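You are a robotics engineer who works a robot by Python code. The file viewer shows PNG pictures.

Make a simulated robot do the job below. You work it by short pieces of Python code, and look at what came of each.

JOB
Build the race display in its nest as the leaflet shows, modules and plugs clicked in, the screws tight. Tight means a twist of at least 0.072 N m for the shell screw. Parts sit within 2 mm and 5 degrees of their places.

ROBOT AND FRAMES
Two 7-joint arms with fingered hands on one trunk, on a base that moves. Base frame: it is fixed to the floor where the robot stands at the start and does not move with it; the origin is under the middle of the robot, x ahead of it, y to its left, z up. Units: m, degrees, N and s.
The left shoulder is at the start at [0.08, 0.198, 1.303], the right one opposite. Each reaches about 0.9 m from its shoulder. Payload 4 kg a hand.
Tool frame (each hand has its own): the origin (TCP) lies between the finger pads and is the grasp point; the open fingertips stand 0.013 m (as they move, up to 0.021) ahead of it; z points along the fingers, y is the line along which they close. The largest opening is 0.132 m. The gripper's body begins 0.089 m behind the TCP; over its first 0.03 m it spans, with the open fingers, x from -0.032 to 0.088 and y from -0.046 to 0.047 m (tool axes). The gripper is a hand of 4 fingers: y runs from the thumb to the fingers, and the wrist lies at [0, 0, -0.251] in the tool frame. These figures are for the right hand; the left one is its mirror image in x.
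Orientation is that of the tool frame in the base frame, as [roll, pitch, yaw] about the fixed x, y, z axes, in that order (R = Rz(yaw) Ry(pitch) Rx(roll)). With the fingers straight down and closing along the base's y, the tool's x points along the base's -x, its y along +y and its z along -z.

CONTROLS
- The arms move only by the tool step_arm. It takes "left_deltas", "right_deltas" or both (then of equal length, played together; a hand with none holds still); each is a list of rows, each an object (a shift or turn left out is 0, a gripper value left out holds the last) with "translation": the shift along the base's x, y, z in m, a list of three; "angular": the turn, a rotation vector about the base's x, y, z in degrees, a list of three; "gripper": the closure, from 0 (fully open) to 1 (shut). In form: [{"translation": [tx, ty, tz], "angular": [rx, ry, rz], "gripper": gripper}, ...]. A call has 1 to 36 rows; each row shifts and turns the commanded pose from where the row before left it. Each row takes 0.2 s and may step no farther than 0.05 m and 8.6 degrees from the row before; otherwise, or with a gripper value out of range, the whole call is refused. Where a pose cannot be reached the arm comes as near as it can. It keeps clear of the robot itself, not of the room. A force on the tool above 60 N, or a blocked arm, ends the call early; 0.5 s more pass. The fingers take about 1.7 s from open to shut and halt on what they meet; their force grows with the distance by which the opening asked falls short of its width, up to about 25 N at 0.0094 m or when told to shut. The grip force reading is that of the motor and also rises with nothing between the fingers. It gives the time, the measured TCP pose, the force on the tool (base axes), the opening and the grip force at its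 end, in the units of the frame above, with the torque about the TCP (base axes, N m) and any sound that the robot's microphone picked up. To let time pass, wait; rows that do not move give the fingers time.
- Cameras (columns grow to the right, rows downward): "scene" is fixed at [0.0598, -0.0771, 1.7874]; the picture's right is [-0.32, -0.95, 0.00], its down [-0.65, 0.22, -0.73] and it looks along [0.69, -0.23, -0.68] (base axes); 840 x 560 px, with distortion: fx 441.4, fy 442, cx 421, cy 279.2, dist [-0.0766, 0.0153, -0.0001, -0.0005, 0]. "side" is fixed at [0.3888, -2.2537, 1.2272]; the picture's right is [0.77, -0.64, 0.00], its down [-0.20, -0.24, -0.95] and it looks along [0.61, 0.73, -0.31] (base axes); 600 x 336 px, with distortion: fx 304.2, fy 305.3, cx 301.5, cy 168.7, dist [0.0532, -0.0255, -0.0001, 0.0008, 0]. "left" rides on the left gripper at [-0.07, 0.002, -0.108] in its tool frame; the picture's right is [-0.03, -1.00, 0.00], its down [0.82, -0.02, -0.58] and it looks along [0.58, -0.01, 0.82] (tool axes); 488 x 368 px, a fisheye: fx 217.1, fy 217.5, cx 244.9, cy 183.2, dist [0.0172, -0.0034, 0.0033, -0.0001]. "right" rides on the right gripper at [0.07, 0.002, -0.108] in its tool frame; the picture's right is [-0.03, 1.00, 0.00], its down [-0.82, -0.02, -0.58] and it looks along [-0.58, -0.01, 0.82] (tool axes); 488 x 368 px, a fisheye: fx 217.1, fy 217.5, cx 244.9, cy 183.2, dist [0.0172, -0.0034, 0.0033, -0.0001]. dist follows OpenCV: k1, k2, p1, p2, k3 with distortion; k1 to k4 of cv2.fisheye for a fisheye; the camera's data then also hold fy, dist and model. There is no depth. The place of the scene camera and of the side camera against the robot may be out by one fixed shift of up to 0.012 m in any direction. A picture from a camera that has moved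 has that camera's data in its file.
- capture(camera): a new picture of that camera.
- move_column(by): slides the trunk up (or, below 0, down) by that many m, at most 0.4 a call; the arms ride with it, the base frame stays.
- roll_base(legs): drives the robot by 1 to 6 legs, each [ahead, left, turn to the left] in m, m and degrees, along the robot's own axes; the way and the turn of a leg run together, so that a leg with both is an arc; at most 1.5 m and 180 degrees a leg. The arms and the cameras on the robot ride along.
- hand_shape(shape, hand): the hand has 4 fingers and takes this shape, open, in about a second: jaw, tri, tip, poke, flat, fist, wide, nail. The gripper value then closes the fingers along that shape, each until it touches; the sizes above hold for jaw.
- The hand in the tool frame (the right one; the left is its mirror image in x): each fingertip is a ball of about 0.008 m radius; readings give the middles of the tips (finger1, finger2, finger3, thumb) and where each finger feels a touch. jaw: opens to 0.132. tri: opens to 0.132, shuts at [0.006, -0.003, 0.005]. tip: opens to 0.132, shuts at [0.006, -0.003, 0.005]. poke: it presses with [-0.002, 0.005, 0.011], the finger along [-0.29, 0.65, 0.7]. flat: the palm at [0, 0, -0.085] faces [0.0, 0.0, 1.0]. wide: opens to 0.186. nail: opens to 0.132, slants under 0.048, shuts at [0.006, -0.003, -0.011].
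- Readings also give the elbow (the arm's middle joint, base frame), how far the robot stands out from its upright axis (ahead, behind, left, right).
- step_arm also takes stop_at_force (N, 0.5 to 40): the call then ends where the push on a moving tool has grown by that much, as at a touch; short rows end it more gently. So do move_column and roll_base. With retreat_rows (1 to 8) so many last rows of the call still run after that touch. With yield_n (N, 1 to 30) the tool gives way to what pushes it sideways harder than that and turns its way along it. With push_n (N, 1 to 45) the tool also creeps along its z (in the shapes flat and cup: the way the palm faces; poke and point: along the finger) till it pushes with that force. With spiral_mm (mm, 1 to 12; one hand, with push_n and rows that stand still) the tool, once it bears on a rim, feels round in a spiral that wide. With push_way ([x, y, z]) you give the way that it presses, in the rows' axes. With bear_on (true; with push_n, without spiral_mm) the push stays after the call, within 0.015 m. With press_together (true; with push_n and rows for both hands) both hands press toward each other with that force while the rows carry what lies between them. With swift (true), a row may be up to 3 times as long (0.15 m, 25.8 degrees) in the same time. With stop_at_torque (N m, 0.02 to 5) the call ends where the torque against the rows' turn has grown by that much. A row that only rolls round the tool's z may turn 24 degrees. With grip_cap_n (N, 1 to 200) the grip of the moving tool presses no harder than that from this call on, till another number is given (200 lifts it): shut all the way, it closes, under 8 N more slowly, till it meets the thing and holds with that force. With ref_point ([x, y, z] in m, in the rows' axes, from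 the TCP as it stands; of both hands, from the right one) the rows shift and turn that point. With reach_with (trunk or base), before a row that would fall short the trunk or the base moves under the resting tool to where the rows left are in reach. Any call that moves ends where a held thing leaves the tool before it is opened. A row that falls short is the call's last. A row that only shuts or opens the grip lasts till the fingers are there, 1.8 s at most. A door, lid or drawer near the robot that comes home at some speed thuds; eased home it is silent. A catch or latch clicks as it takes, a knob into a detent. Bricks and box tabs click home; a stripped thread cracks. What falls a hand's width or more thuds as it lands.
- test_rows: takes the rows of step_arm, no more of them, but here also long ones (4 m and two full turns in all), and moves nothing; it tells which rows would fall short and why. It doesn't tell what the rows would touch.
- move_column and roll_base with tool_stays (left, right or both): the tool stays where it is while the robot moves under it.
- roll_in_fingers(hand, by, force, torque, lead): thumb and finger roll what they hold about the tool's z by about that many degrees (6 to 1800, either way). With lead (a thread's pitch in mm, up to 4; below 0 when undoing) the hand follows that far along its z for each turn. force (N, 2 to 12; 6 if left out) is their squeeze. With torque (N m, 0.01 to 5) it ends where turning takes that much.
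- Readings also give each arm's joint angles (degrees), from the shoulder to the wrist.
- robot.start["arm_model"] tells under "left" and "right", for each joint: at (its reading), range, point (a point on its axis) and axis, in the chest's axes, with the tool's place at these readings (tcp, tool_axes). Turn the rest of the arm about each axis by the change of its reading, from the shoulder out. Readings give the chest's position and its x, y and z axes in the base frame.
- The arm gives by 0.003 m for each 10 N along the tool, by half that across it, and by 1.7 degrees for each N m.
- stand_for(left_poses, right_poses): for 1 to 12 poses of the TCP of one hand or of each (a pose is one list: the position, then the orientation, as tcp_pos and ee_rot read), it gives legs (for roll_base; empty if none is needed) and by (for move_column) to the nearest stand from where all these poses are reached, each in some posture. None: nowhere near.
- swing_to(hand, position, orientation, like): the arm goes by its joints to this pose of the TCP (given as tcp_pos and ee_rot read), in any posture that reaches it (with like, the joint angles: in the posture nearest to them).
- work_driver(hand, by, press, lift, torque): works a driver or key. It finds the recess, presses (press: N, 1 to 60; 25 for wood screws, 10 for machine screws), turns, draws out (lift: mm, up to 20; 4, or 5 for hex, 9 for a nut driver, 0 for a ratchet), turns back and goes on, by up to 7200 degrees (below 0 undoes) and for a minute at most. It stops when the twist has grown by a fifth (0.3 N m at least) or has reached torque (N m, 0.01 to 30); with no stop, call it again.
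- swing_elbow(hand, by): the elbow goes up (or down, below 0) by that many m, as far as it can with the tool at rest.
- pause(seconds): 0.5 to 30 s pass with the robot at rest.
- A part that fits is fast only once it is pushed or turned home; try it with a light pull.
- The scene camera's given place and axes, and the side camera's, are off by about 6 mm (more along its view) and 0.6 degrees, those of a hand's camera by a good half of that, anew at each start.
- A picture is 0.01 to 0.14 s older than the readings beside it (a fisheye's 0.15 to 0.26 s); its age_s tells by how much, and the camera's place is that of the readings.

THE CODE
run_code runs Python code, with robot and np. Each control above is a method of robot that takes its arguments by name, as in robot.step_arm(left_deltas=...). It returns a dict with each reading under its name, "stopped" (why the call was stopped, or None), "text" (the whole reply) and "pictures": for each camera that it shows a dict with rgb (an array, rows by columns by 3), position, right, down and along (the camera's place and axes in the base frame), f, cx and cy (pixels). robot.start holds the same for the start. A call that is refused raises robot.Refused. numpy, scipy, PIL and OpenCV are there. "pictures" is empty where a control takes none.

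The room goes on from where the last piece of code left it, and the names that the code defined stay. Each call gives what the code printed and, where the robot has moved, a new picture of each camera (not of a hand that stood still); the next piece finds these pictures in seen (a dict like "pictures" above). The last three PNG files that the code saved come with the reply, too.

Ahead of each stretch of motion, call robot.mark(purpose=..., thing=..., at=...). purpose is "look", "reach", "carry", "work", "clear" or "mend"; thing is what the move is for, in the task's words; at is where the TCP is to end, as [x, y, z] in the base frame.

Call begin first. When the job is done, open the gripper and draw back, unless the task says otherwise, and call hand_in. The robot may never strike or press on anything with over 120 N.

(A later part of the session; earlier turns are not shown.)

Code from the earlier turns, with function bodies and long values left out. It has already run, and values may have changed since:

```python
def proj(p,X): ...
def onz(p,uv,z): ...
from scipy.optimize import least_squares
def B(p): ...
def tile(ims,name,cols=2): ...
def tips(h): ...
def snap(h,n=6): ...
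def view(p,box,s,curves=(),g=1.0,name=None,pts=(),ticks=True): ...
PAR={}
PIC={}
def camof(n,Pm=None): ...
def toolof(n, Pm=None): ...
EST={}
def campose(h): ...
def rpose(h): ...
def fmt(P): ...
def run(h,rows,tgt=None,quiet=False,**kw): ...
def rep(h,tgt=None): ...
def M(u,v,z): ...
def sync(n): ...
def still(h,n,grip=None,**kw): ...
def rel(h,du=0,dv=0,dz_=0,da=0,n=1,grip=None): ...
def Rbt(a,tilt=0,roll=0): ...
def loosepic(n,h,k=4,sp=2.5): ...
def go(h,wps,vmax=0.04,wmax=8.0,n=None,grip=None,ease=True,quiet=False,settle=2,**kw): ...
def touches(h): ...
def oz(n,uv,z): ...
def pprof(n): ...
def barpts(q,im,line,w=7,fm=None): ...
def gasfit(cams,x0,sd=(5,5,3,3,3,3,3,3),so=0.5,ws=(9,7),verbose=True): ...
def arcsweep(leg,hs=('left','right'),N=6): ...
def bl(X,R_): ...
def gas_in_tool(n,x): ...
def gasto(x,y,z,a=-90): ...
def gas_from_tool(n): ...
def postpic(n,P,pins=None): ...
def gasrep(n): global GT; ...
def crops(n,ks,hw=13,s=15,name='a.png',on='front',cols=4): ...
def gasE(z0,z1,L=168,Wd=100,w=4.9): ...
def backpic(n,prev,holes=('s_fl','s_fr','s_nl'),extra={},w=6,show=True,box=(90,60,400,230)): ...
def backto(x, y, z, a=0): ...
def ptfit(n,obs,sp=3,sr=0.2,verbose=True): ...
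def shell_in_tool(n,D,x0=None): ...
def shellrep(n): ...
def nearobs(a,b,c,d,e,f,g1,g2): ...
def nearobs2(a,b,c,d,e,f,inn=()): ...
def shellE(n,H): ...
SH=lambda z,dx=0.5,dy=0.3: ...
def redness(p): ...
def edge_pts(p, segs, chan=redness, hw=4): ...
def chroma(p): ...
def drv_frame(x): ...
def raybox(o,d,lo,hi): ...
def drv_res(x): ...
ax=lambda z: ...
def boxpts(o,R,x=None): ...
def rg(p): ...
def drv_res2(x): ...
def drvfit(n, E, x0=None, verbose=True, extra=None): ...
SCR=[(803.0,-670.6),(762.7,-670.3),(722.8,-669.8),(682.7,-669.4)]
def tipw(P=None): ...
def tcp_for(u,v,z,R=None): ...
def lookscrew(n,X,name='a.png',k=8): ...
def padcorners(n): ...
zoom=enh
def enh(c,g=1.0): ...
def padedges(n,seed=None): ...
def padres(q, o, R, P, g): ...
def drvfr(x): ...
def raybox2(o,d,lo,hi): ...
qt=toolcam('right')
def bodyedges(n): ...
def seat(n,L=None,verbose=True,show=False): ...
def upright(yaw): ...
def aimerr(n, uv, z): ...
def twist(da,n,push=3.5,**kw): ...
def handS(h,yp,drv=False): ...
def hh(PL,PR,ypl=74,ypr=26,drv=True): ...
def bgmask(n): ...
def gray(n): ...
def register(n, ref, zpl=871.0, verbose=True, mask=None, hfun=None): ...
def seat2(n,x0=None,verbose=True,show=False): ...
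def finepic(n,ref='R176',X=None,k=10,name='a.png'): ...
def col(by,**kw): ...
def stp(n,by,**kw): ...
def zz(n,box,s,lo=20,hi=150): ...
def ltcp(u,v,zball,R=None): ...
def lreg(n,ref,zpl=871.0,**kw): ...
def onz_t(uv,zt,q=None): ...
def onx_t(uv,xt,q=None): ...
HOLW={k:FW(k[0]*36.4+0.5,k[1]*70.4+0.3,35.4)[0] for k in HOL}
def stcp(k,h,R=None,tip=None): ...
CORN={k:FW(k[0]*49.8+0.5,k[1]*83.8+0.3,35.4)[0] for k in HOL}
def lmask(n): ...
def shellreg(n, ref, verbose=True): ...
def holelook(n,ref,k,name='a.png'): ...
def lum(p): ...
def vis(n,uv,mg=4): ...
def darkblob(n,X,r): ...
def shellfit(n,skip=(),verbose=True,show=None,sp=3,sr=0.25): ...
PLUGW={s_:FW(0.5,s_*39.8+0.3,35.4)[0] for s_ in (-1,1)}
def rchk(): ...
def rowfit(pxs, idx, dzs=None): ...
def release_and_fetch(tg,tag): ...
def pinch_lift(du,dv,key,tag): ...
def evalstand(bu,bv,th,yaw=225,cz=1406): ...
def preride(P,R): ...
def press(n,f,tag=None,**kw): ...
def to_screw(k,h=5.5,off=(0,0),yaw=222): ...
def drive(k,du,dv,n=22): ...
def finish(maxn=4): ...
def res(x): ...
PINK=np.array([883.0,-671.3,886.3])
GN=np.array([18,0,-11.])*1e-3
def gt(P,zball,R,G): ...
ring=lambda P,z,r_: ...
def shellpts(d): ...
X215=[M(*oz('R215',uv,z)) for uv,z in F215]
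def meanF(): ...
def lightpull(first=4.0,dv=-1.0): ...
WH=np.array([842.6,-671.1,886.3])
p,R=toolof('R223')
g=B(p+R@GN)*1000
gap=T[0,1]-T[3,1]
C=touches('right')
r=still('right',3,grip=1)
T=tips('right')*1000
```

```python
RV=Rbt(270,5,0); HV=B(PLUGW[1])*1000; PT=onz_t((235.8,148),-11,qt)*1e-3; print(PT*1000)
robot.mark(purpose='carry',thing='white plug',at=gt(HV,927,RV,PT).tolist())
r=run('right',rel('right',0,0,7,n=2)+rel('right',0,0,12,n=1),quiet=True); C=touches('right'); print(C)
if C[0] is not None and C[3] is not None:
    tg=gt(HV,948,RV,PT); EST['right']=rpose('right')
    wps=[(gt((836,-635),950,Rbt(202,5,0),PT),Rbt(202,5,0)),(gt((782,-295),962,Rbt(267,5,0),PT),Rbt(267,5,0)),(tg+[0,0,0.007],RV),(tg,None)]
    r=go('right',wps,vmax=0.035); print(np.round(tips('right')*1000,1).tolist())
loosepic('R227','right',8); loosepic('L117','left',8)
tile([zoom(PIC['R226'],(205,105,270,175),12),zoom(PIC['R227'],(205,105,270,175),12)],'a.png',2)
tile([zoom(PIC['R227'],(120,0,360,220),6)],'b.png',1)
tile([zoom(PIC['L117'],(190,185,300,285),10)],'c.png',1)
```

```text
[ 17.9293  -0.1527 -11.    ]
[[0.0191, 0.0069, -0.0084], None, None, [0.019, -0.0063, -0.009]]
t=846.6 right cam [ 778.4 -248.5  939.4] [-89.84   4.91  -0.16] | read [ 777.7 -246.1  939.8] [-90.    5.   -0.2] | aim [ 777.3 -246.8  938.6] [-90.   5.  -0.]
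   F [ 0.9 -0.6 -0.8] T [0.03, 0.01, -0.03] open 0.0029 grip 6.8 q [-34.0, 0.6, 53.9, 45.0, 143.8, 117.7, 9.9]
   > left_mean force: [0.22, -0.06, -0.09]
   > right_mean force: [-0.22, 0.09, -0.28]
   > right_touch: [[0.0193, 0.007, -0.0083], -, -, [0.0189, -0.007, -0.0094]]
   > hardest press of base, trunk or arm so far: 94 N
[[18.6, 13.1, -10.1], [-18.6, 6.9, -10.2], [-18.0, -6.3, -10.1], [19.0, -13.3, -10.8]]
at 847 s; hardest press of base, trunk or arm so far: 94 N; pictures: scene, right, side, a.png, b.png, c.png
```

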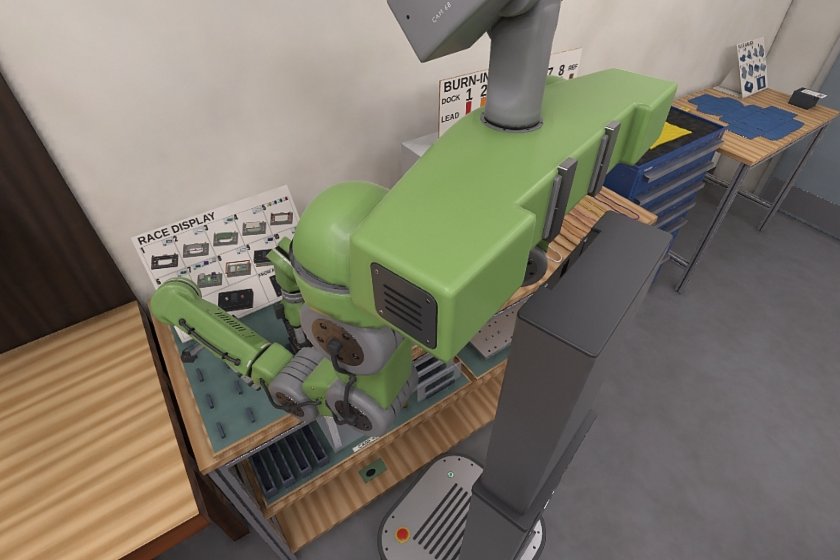

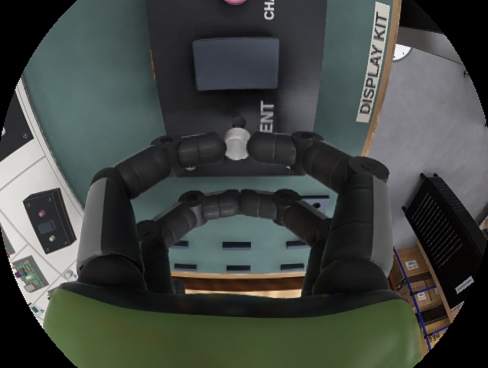

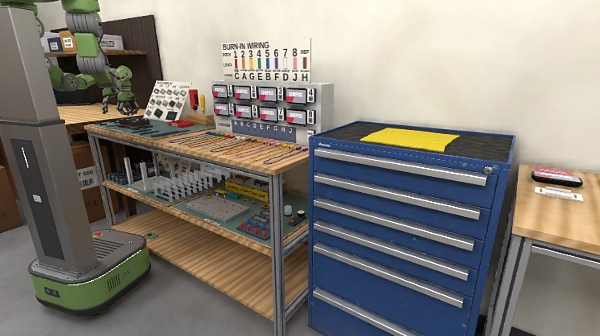

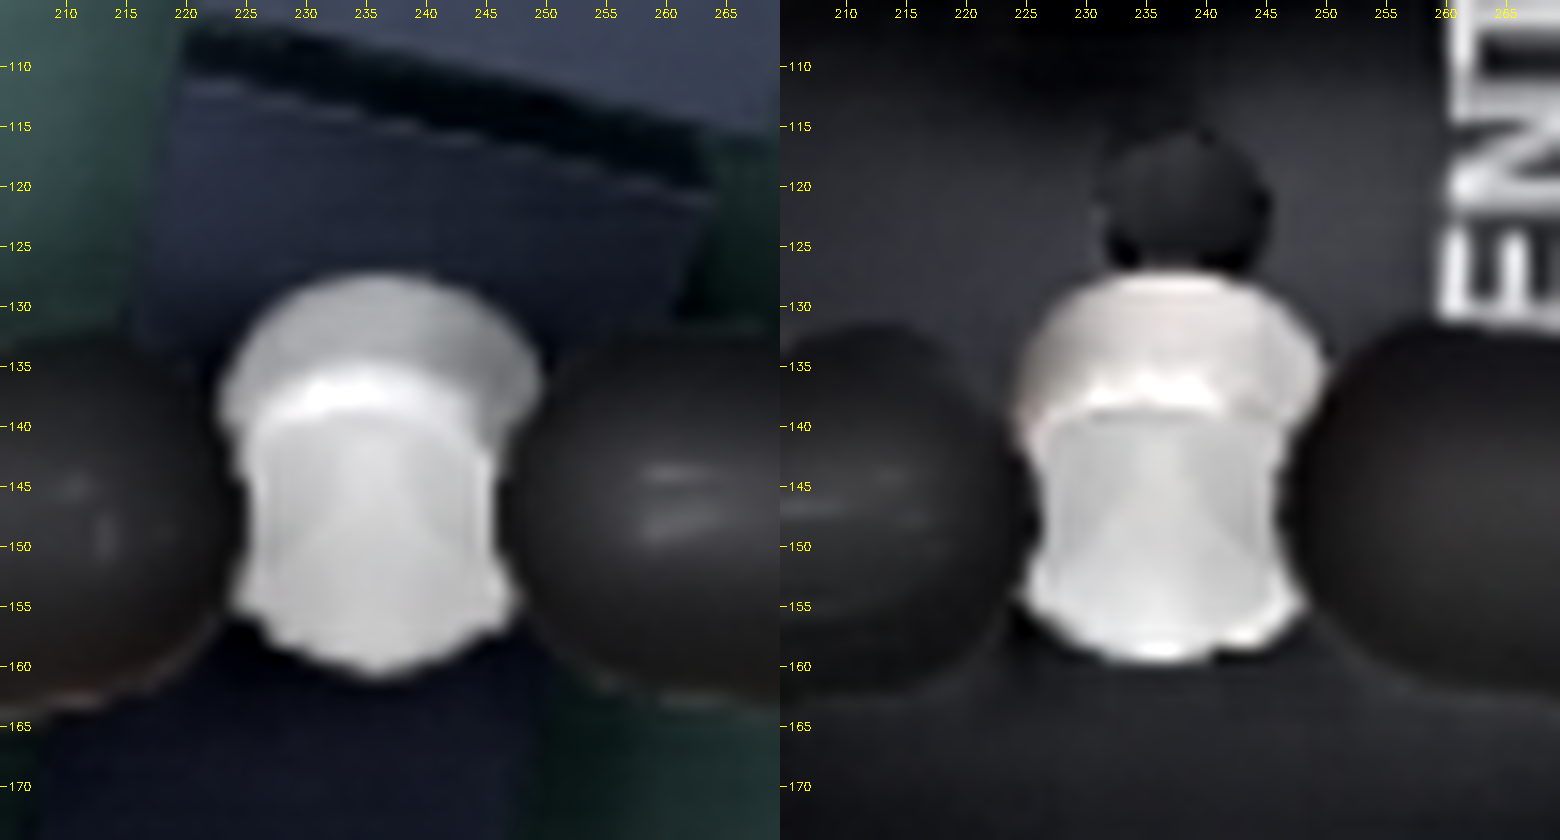

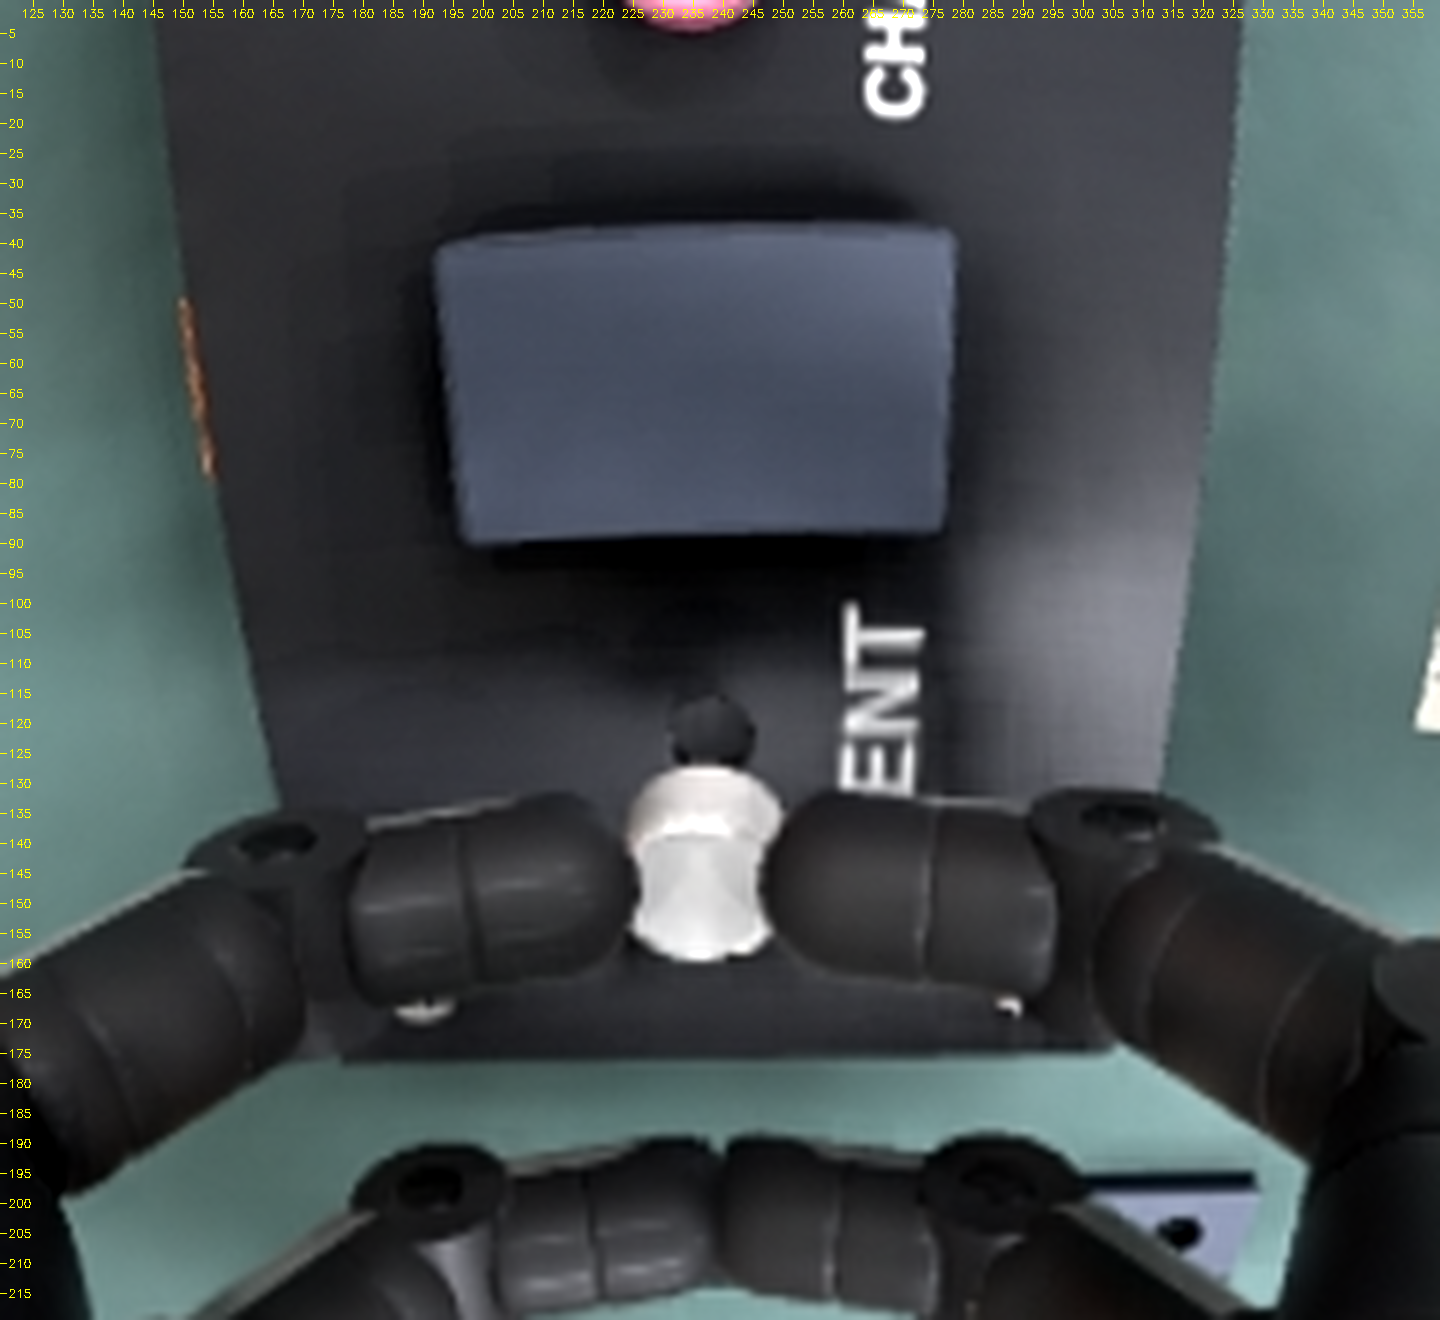

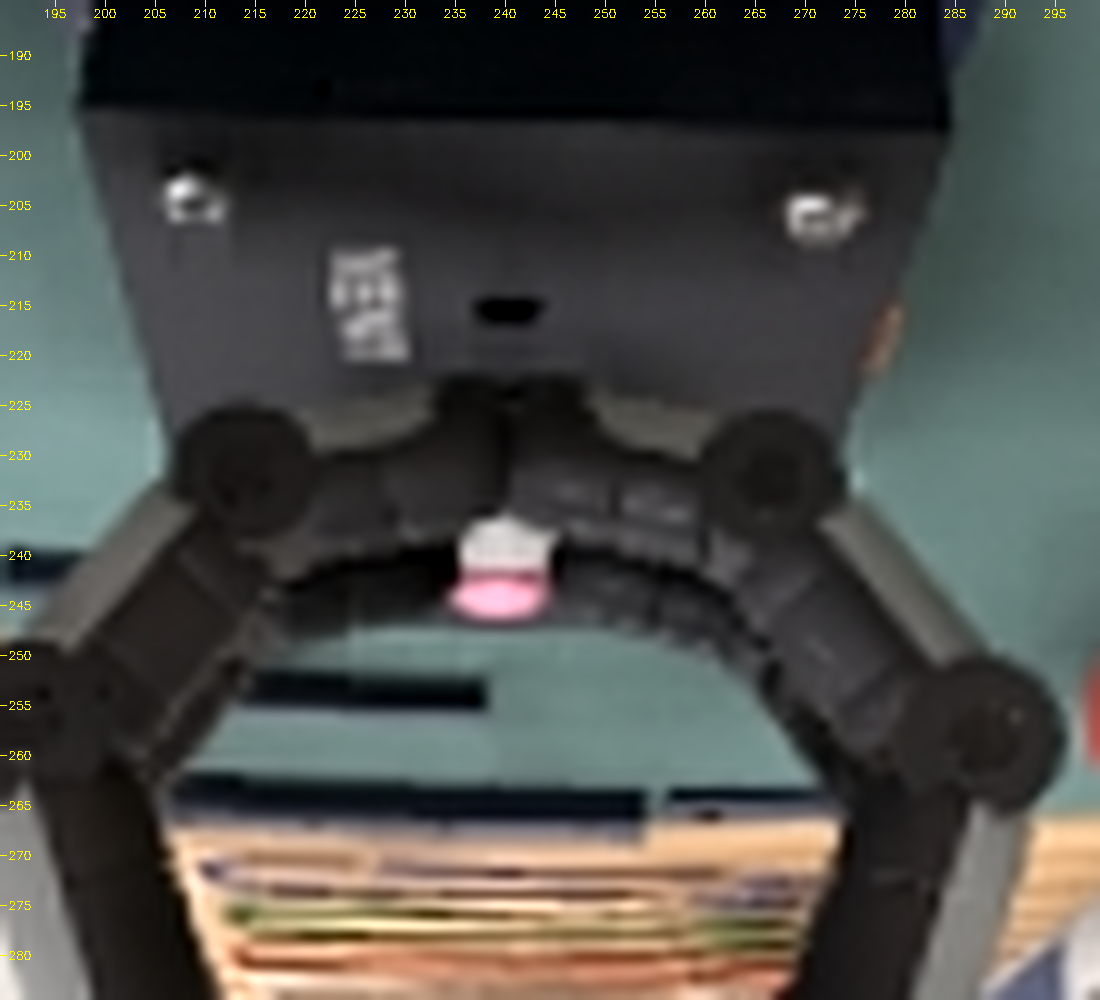

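```python
def shellfit2(n,pts,edges,sr=0.2):
    ks=[f'pic.{n}.{i}' for i in range(6)]
    def f(x):
        Pm=dict(PAR); Pm.update(zip(ks,x)); q=camof(n,Pm); out=list((proj(q,np.array([o_[0] for o_ in pts]))-np.array([o_[1] for o_ in pts])).ravel()/0.5)
        for (a,b),uv in edges:
            X=onz(q,np.array([uv],float),0.917)[0]; A,Bq=CORN[a],CORN[b]; d=(Bq-A)/np.linalg.norm(Bq-A); out.append(np.cross(d,X-A)[2]*1000/0.25)
        return np.r_[out,x[:3]/3,x[3:]/sr]
    s=least_squares(f,np.zeros(6),loss='soft_l1'); PAR.update(zip(ks,s.x)); sync(n); print(n,np.round(s.x,2),np.round(s.fun[:-6]*0.5,1))
EL=((1,-1),(1,1)); ER=((-1,-1),(-1,1)); EF=((-1,1),(1,1))
shellfit2('R227',list(zip(X215[7:11],[(192,40.3),(279.2,37.8),(196.6,90.5),(276.7,88.3)]))+[(PLUGW[1],(238.2,121.7))],[(EL,(146,5)),(EL,(166.5,132)),(ER,(326.3,5)),(ER,(313.2,130)),(EF,(180,176.5)),(EF,(300,175.2))])
p,R=toolof('R227'); PT=onz_t((236.3,147.3),-10.5,qt)*1e-3; c=B(p+R@PT)*1000
print('plug top',c,'hole',oz('R227',(238.2,121.7),917),HV)
q=camof('R227'); a=view(q,(212,108,262,168),16,[ring(c,c[2],7.5),ring(c,c[2]-9.3,7.5),ring(HV,917,3.9)],g=0.7); tile([a],'a.png',1)
```

```text
R227 [-1.2   2.19  1.49 -0.23 -0.11  0.1 ] [ 0.2  1.  -1.6  0.6  0.4  0.   0.  -0.3  0.3 -0.6  0.5  1.4 -1.  -0.3  0.1  0.3]
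plug top [ 777.7894 -265.4209  949.5193] hole [ 777.6 -265.2  917. ] [ 777.4214 -265.6319  916.9574]
at 847 s; hardest press of base, trunk or arm so far: 94 N; pictures: a.png
```

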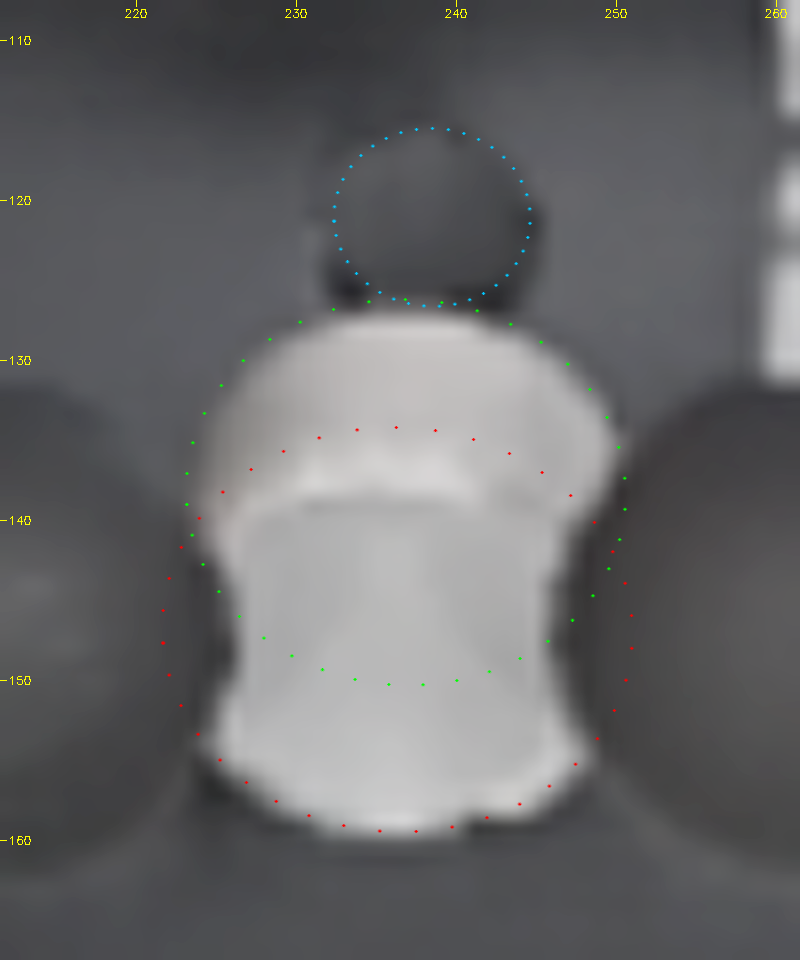

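```python
r=run('right',rel('right',-0.2,-0.1,-9,n=1)+rel('right',0,0,-4.5,n=1)+rel('right',0,0,-2,n=1)+rel('right',n=2))
loosepic('R228','right',8); PIC['L118']=snap('left',8)
tile([zoom(PIC['R228'],(120,0,360,220),6)],'b.png',1)
tile([zoom(PIC['R228'],(205,105,270,175),12),zoom(PIC['L118'],(220,205,260,250),18)],'a.png',2)
```

```text
t=847.7 right cam [ 775.  -246.5  925.2] [-89.87   4.96  -0.12] | read [ 776.8 -245.5  924. ] [-90.    5.1  -0.2]
   F [ 0.1 -1.3  0.3] T [0.03, 0.0, 0.0] open 0.0029 grip 6.2 q [-34.3, 1.0, 51.6, 45.2, 145.3, 115.0, 11.5]
   > left_mean force: [0.1, -0.05, -0.03]
   > right_mean force: [-0.03, 0.04, 0.29]
   > right_touch: [[0.0195, 0.0067, -0.0075], -, -, [0.0186, -0.0073, -0.0091]]
   > hardest press of base, trunk or arm so far: 94 N
at 848 s; hardest press of base, trunk or arm so far: 94 N; pictures: scene, right, side, b.png, a.png
```

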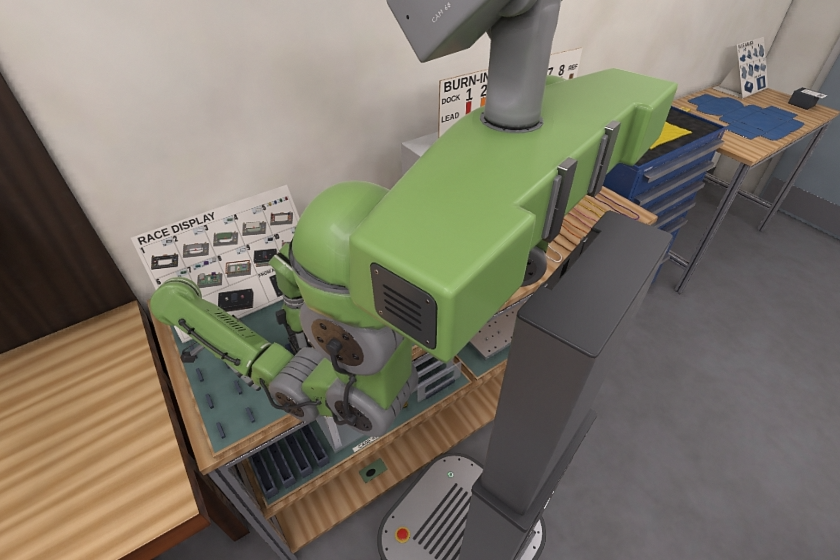

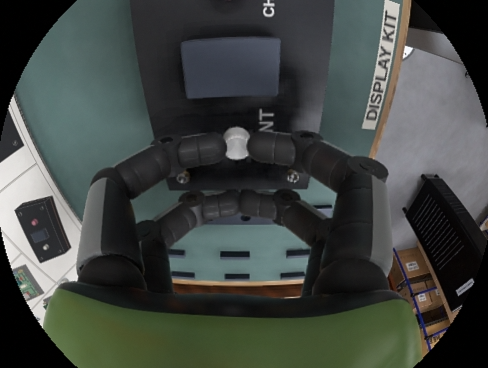

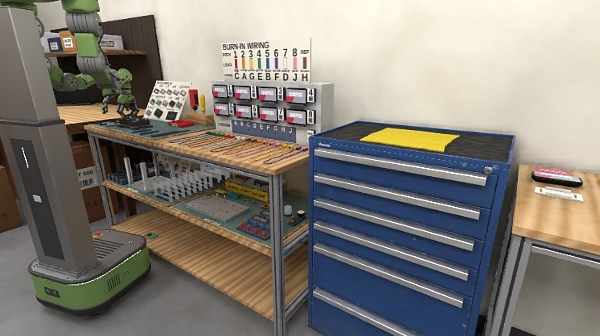

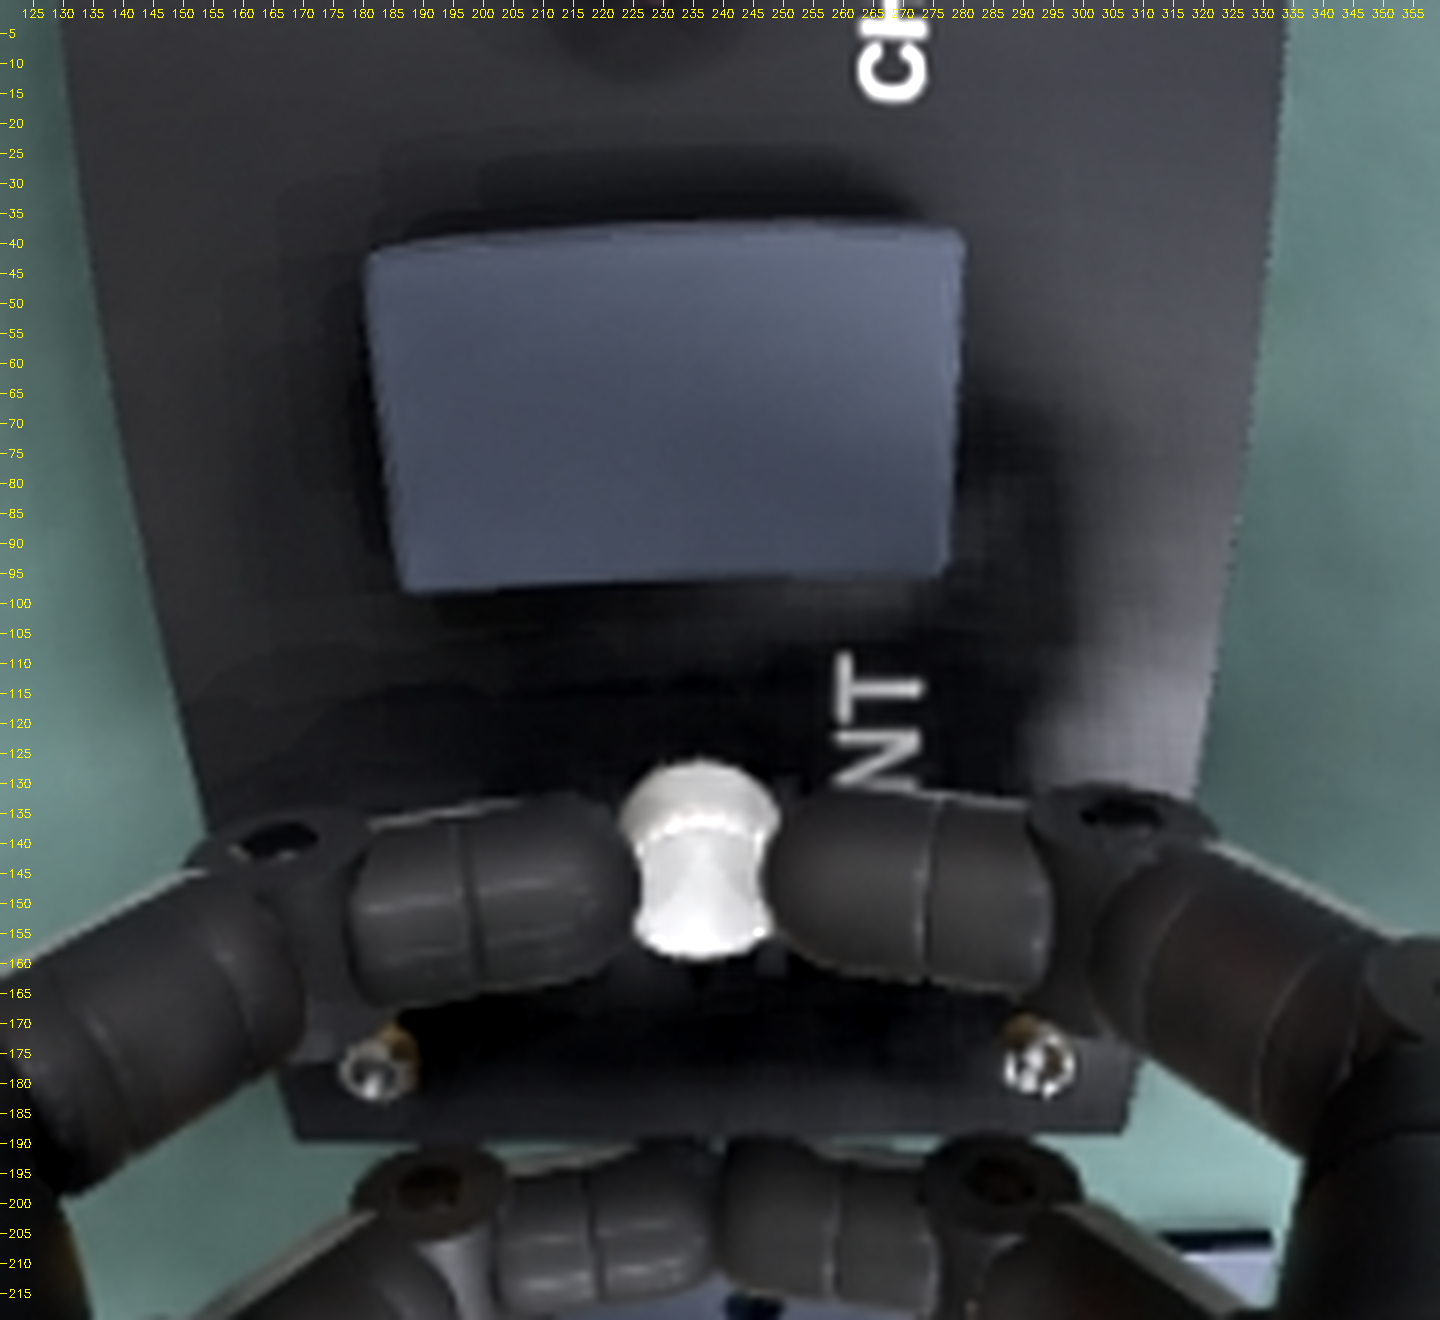

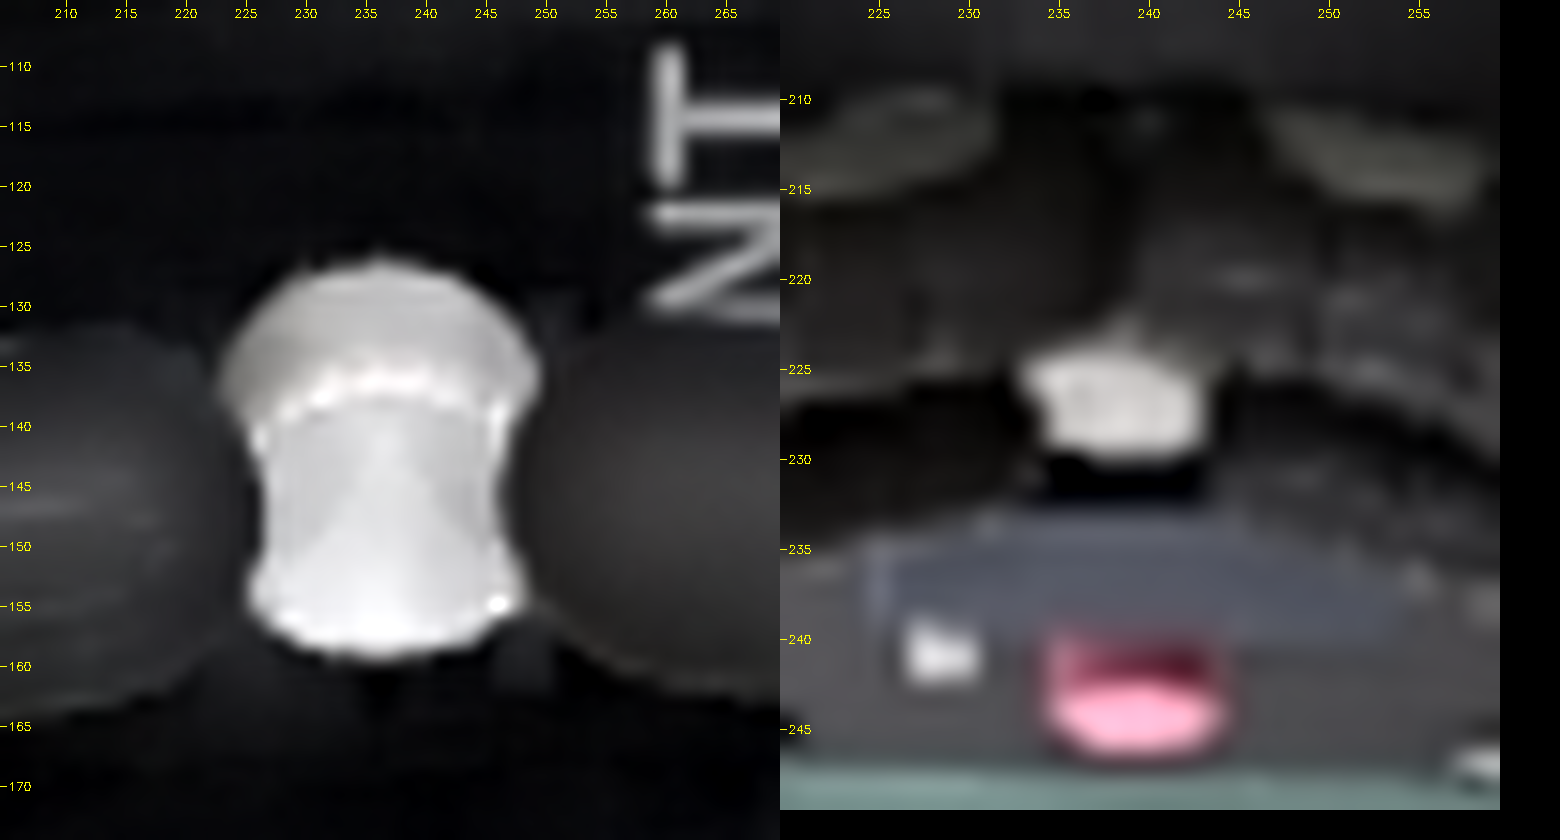

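```python
XH=[M(*oz('R227',uv,928.3)) for uv in [(192,40.3),(279.2,37.8),(196.6,90.5),(276.7,88.3)]]
shellfit2('R228',list(zip(XH,[(180.5,41.8),(280.3,38),(186.8,98.3),(277.2,95.3)]))+[(CORN[(1,1)],(168.8,189.6)),(CORN[(-1,1)],(306.7,188.5))],[(EL,(129.8,5)),(EL,(153.7,135)),(ER,(333.7,5)),(ER,(319,130))])
p,R=toolof('R228'); PT=onz_t((236.4,146.8),-10.3,qt)*1e-3; c=B(p+R@PT)*1000
print('plug top',c,'hole',HV)
q=camof('R228'); ims=[]
for k,box in (((1,1),(168,164,196,192)),((-1,1),(278,163,306,191))):
    X=B(HOLW[k])*1000; ims.append(view(q,box,28,[ring(X,920.8,4),ring(X,917,4)],g=0.6))
tile(ims,'a.png',2)
```

```text
R228 [ 0.94  1.03  0.24 -0.18  0.02  0.07] [-0.3 -0.  -0.2  0.  -0.1  0.4 -0.1  0.2  0.1 -0.4  0.7 -0.9 -0.3  0.3 -0.3 -0. ]
plug top [ 775.9225 -265.1383  933.9972] hole [ 777.4214 -265.6319  916.9574]
at 848 s; hardest press of base, trunk or arm so far: 94 N; pictures: a.png
```

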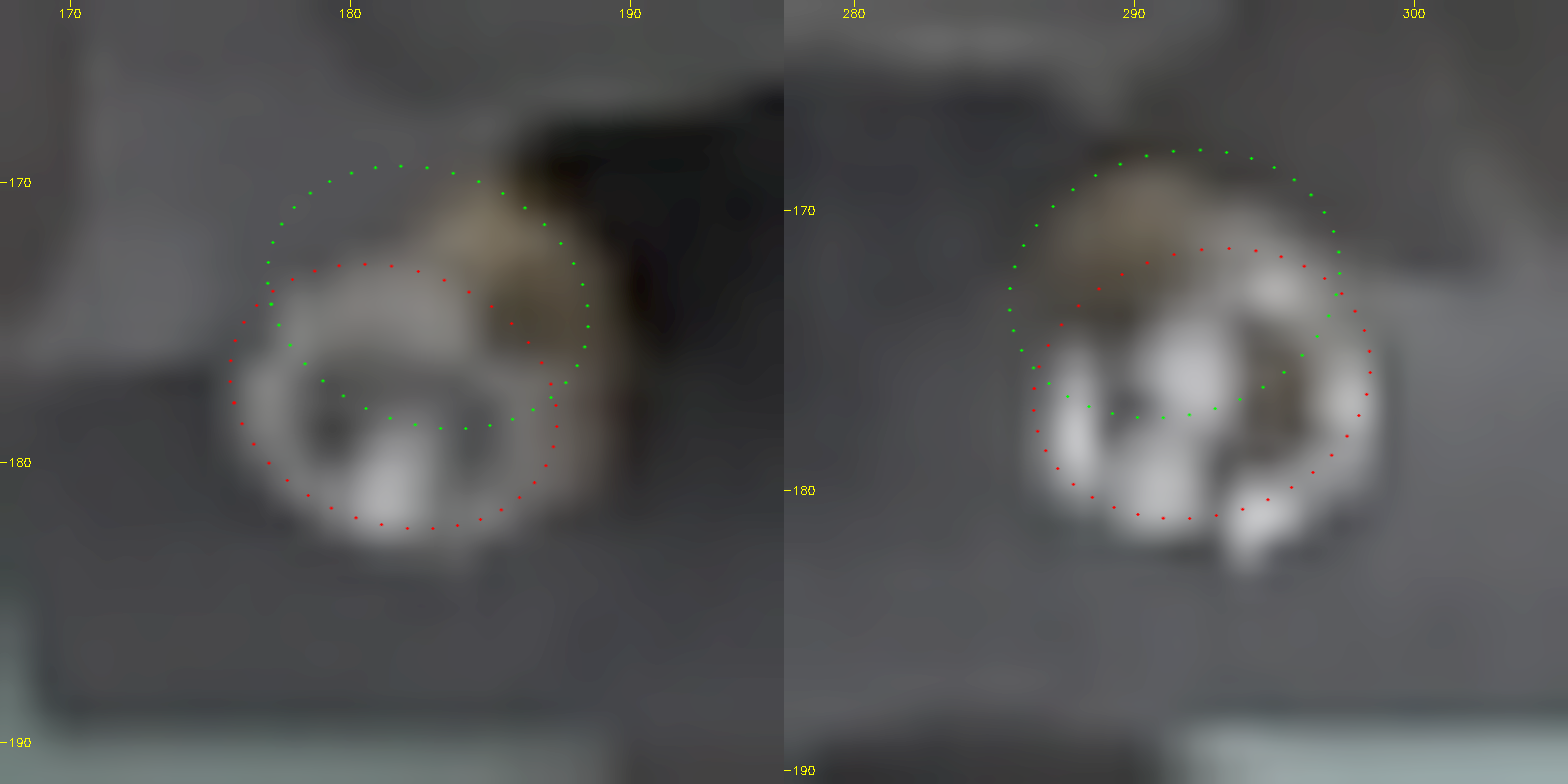

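```python
robot.mark(purpose='work',thing='white plug',at=gt(HV,927,RV,PT).tolist())
z0=(B(rpose('right')[0])[2]+B(toolof('R228')[0])[2])/2*1000
r=run('right',rel('right',1.3,-0.2,0,n=1),quiet=True)
r=run('right',rel('right',n=7),push_n=5,push_way=[0,0,-1])
z1=(B(rpose('right')[0])[2]+B(campose('right')[0])[2])/2*1000; print('sank',z0-z1)
loosepic('R229','right',6); PIC['L119']=snap('left',4)
if z0-z1>4.2:
    r=run('right',rel('right',n=6,grip=1),push_n=15,push_way=[0,0,-1],grip_cap_n=14); print(np.round(tips('right')*1000,1).tolist())
loosepic('R230','right',6); PIC['L120']=snap('left',6)
tile([zoom(PIC['R229'],(165,25,310,195),6),zoom(PIC['R230'],(165,25,310,195),6)],'b.png',2)
tile([zoom(PIC['L119'],(220,205,260,250),18),zoom(PIC['L120'],(220,205,260,250),18)],'a.png',2)
```

```text
t=850.0 right cam [ 779.  -247.9  915.8] [-89.89   4.99  -0.08] | read [ 777.6 -246.8  915.8] [-89.7   5.1  -0. ]
   F [-0.1 -0.5  5.2] T [-0.14, 0.01, -0.03] open 0.0035 grip 6.4 q [-34.0, 1.7, 50.0, 44.8, 146.1, 113.3, 12.1]
   > left_mean force: [0.14, 0.06, -0.02]
   > right_mean force: [0.09, 0.1, 2.06]
   > right_touch: [[0.0188, 0.0087, -0.0107], -, -, [0.0186, -0.0068, -0.0108]]
   > hardest press of base, trunk or arm so far: 94 N
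sank 8.833549366130228
t=851.3 right cam [ 778.6 -246.9  913.2] [-89.93   4.83   0.22] | read [ 778.3 -246.8  913.5] [-89.9   4.8   0.1]
   F [-1.4 -2.2 14.3] T [-0.32, -0.03, -0.03] open 0.0052 grip 14.2 q [-34.2, 2.4, 49.1, 44.5, 146.3, 112.4, 12.7]
   > left_mean force: [-0.19, 0.13, -0.19]
   > right_mean force: [-0.5, -1.55, 11.32]
   > right_touch: [[0.0189, 0.008, -0.0074], -, -, [0.0191, -0.0079, -0.0094]]
   > heard: snap
   > hardest press of base, trunk or arm so far: 94 N
[[17.8, 13.0, -11.7], [-17.7, 5.7, -11.7], [-18.4, -7.2, -11.6], [19.4, -11.6, -12.1]]
at 851 s; hardest press of base, trunk or arm so far: 94 N; pictures: scene, right, side, b.png, a.png
```

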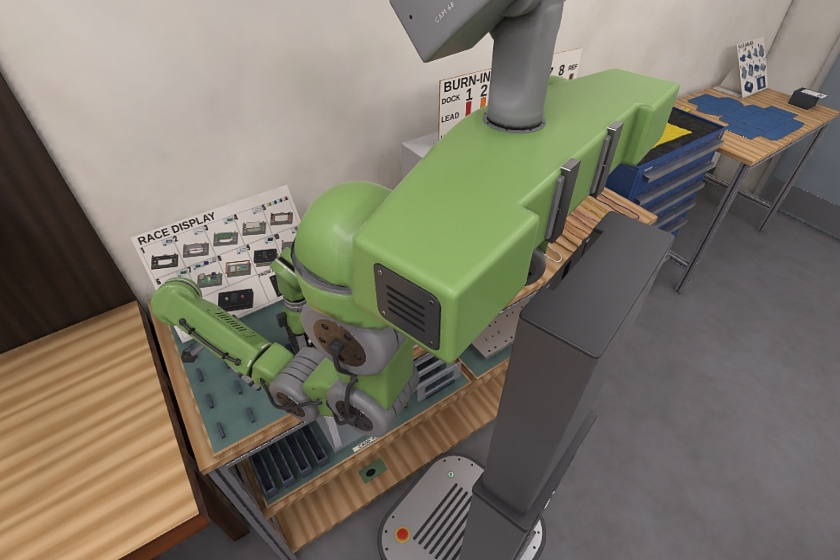

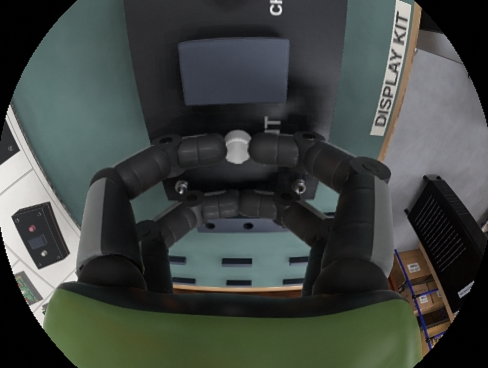

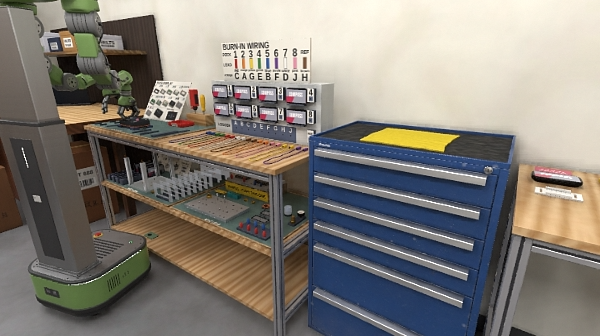

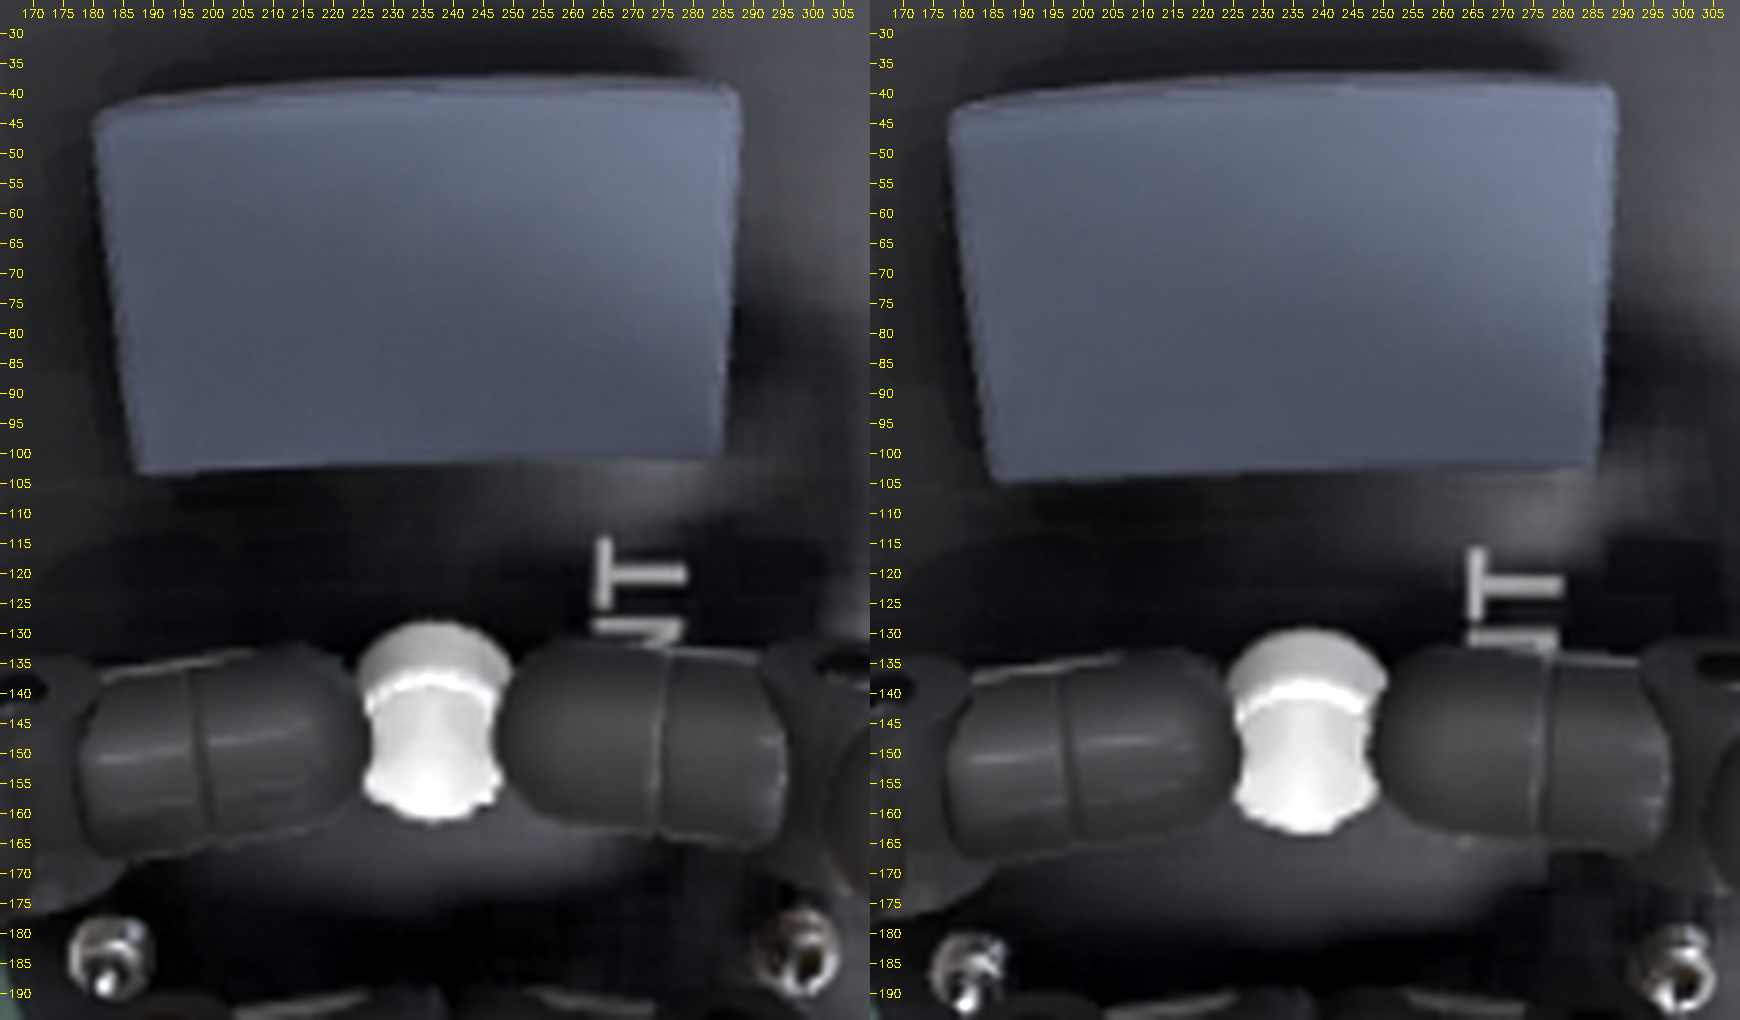

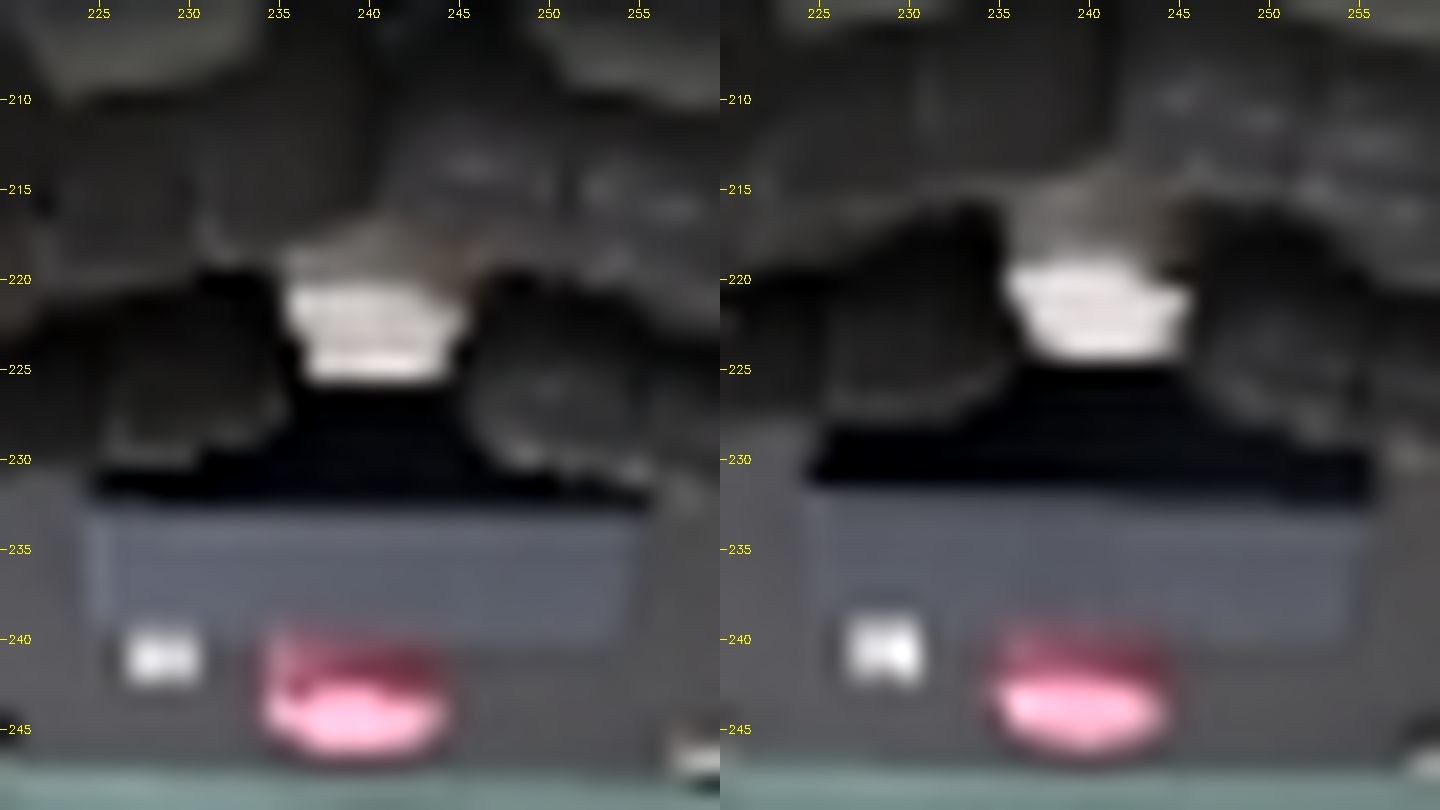

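```python
r=run('right',rel('right',-0.3,-0.3,9.5,n=4,grip=1)+rel('right',n=3),grip_cap_n=6,quiet=True); print(meanF(),fmt(rpose('right')))
for i in range(3):
    f=meanF()[2]
    if f<-1.0: break
    r=run('right',rel('right',0,0,float(np.clip((f+1.6)*0.6,1.0,2.5)),n=1)+rel('right',n=3),quiet=True); print(meanF(),fmt(rpose('right')),[l for l in r['text'].split('\n') if 'heard' in l])
rep('right')
loosepic('R231','right',6); PIC['L121']=snap('left',6)
tile([zoom(PIC['R230'],(165,25,310,195),6),zoom(PIC['R231'],(165,25,310,195),6)],'b.png',2)
tile([zoom(PIC['L120'],(220,205,260,250),18),zoom(PIC['L121'],(220,205,260,250),18)],'a.png',2)
```

```text
[0.9 1.  1.2] [ 777.1 -247.7  916.2] [-89.9   5.   -0. ]
[ 1.5  2.  -0. ] [ 776.9 -247.8  916.6] [-89.9   5.   -0.1] []
[ 0.6  1.4 -1.3] [ 776.6 -247.6  917.5] [-89.9   5.2  -0.1] []
t=855.4 right cam [ 776.6 -247.7  918.5] [-89.85   5.08  -0.08] | read [ 776.6 -247.6  917.5] [-89.9   5.2  -0.1]
   F [-0.1  1.2 -2. ] T [0.06, 0.0, 0.03] open 0.0029 grip 6.3 q [-34.2, 1.3, 50.3, 45.3, 145.9, 113.7, 12.0]
   > left_mean force: [-0.04, -0.11, -0.03]
   > right_mean force: [0.2, 1.48, -1.29]
   > right_touch: [[0.0186, 0.0068, -0.0097], -, -, [0.0192, -0.0071, -0.0095]]
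   > hardest press of base, trunk or arm so far: 94 N
at 855 s; hardest press of base, trunk or arm so far: 94 N; pictures: scene, right, side, b.png, a.png
```

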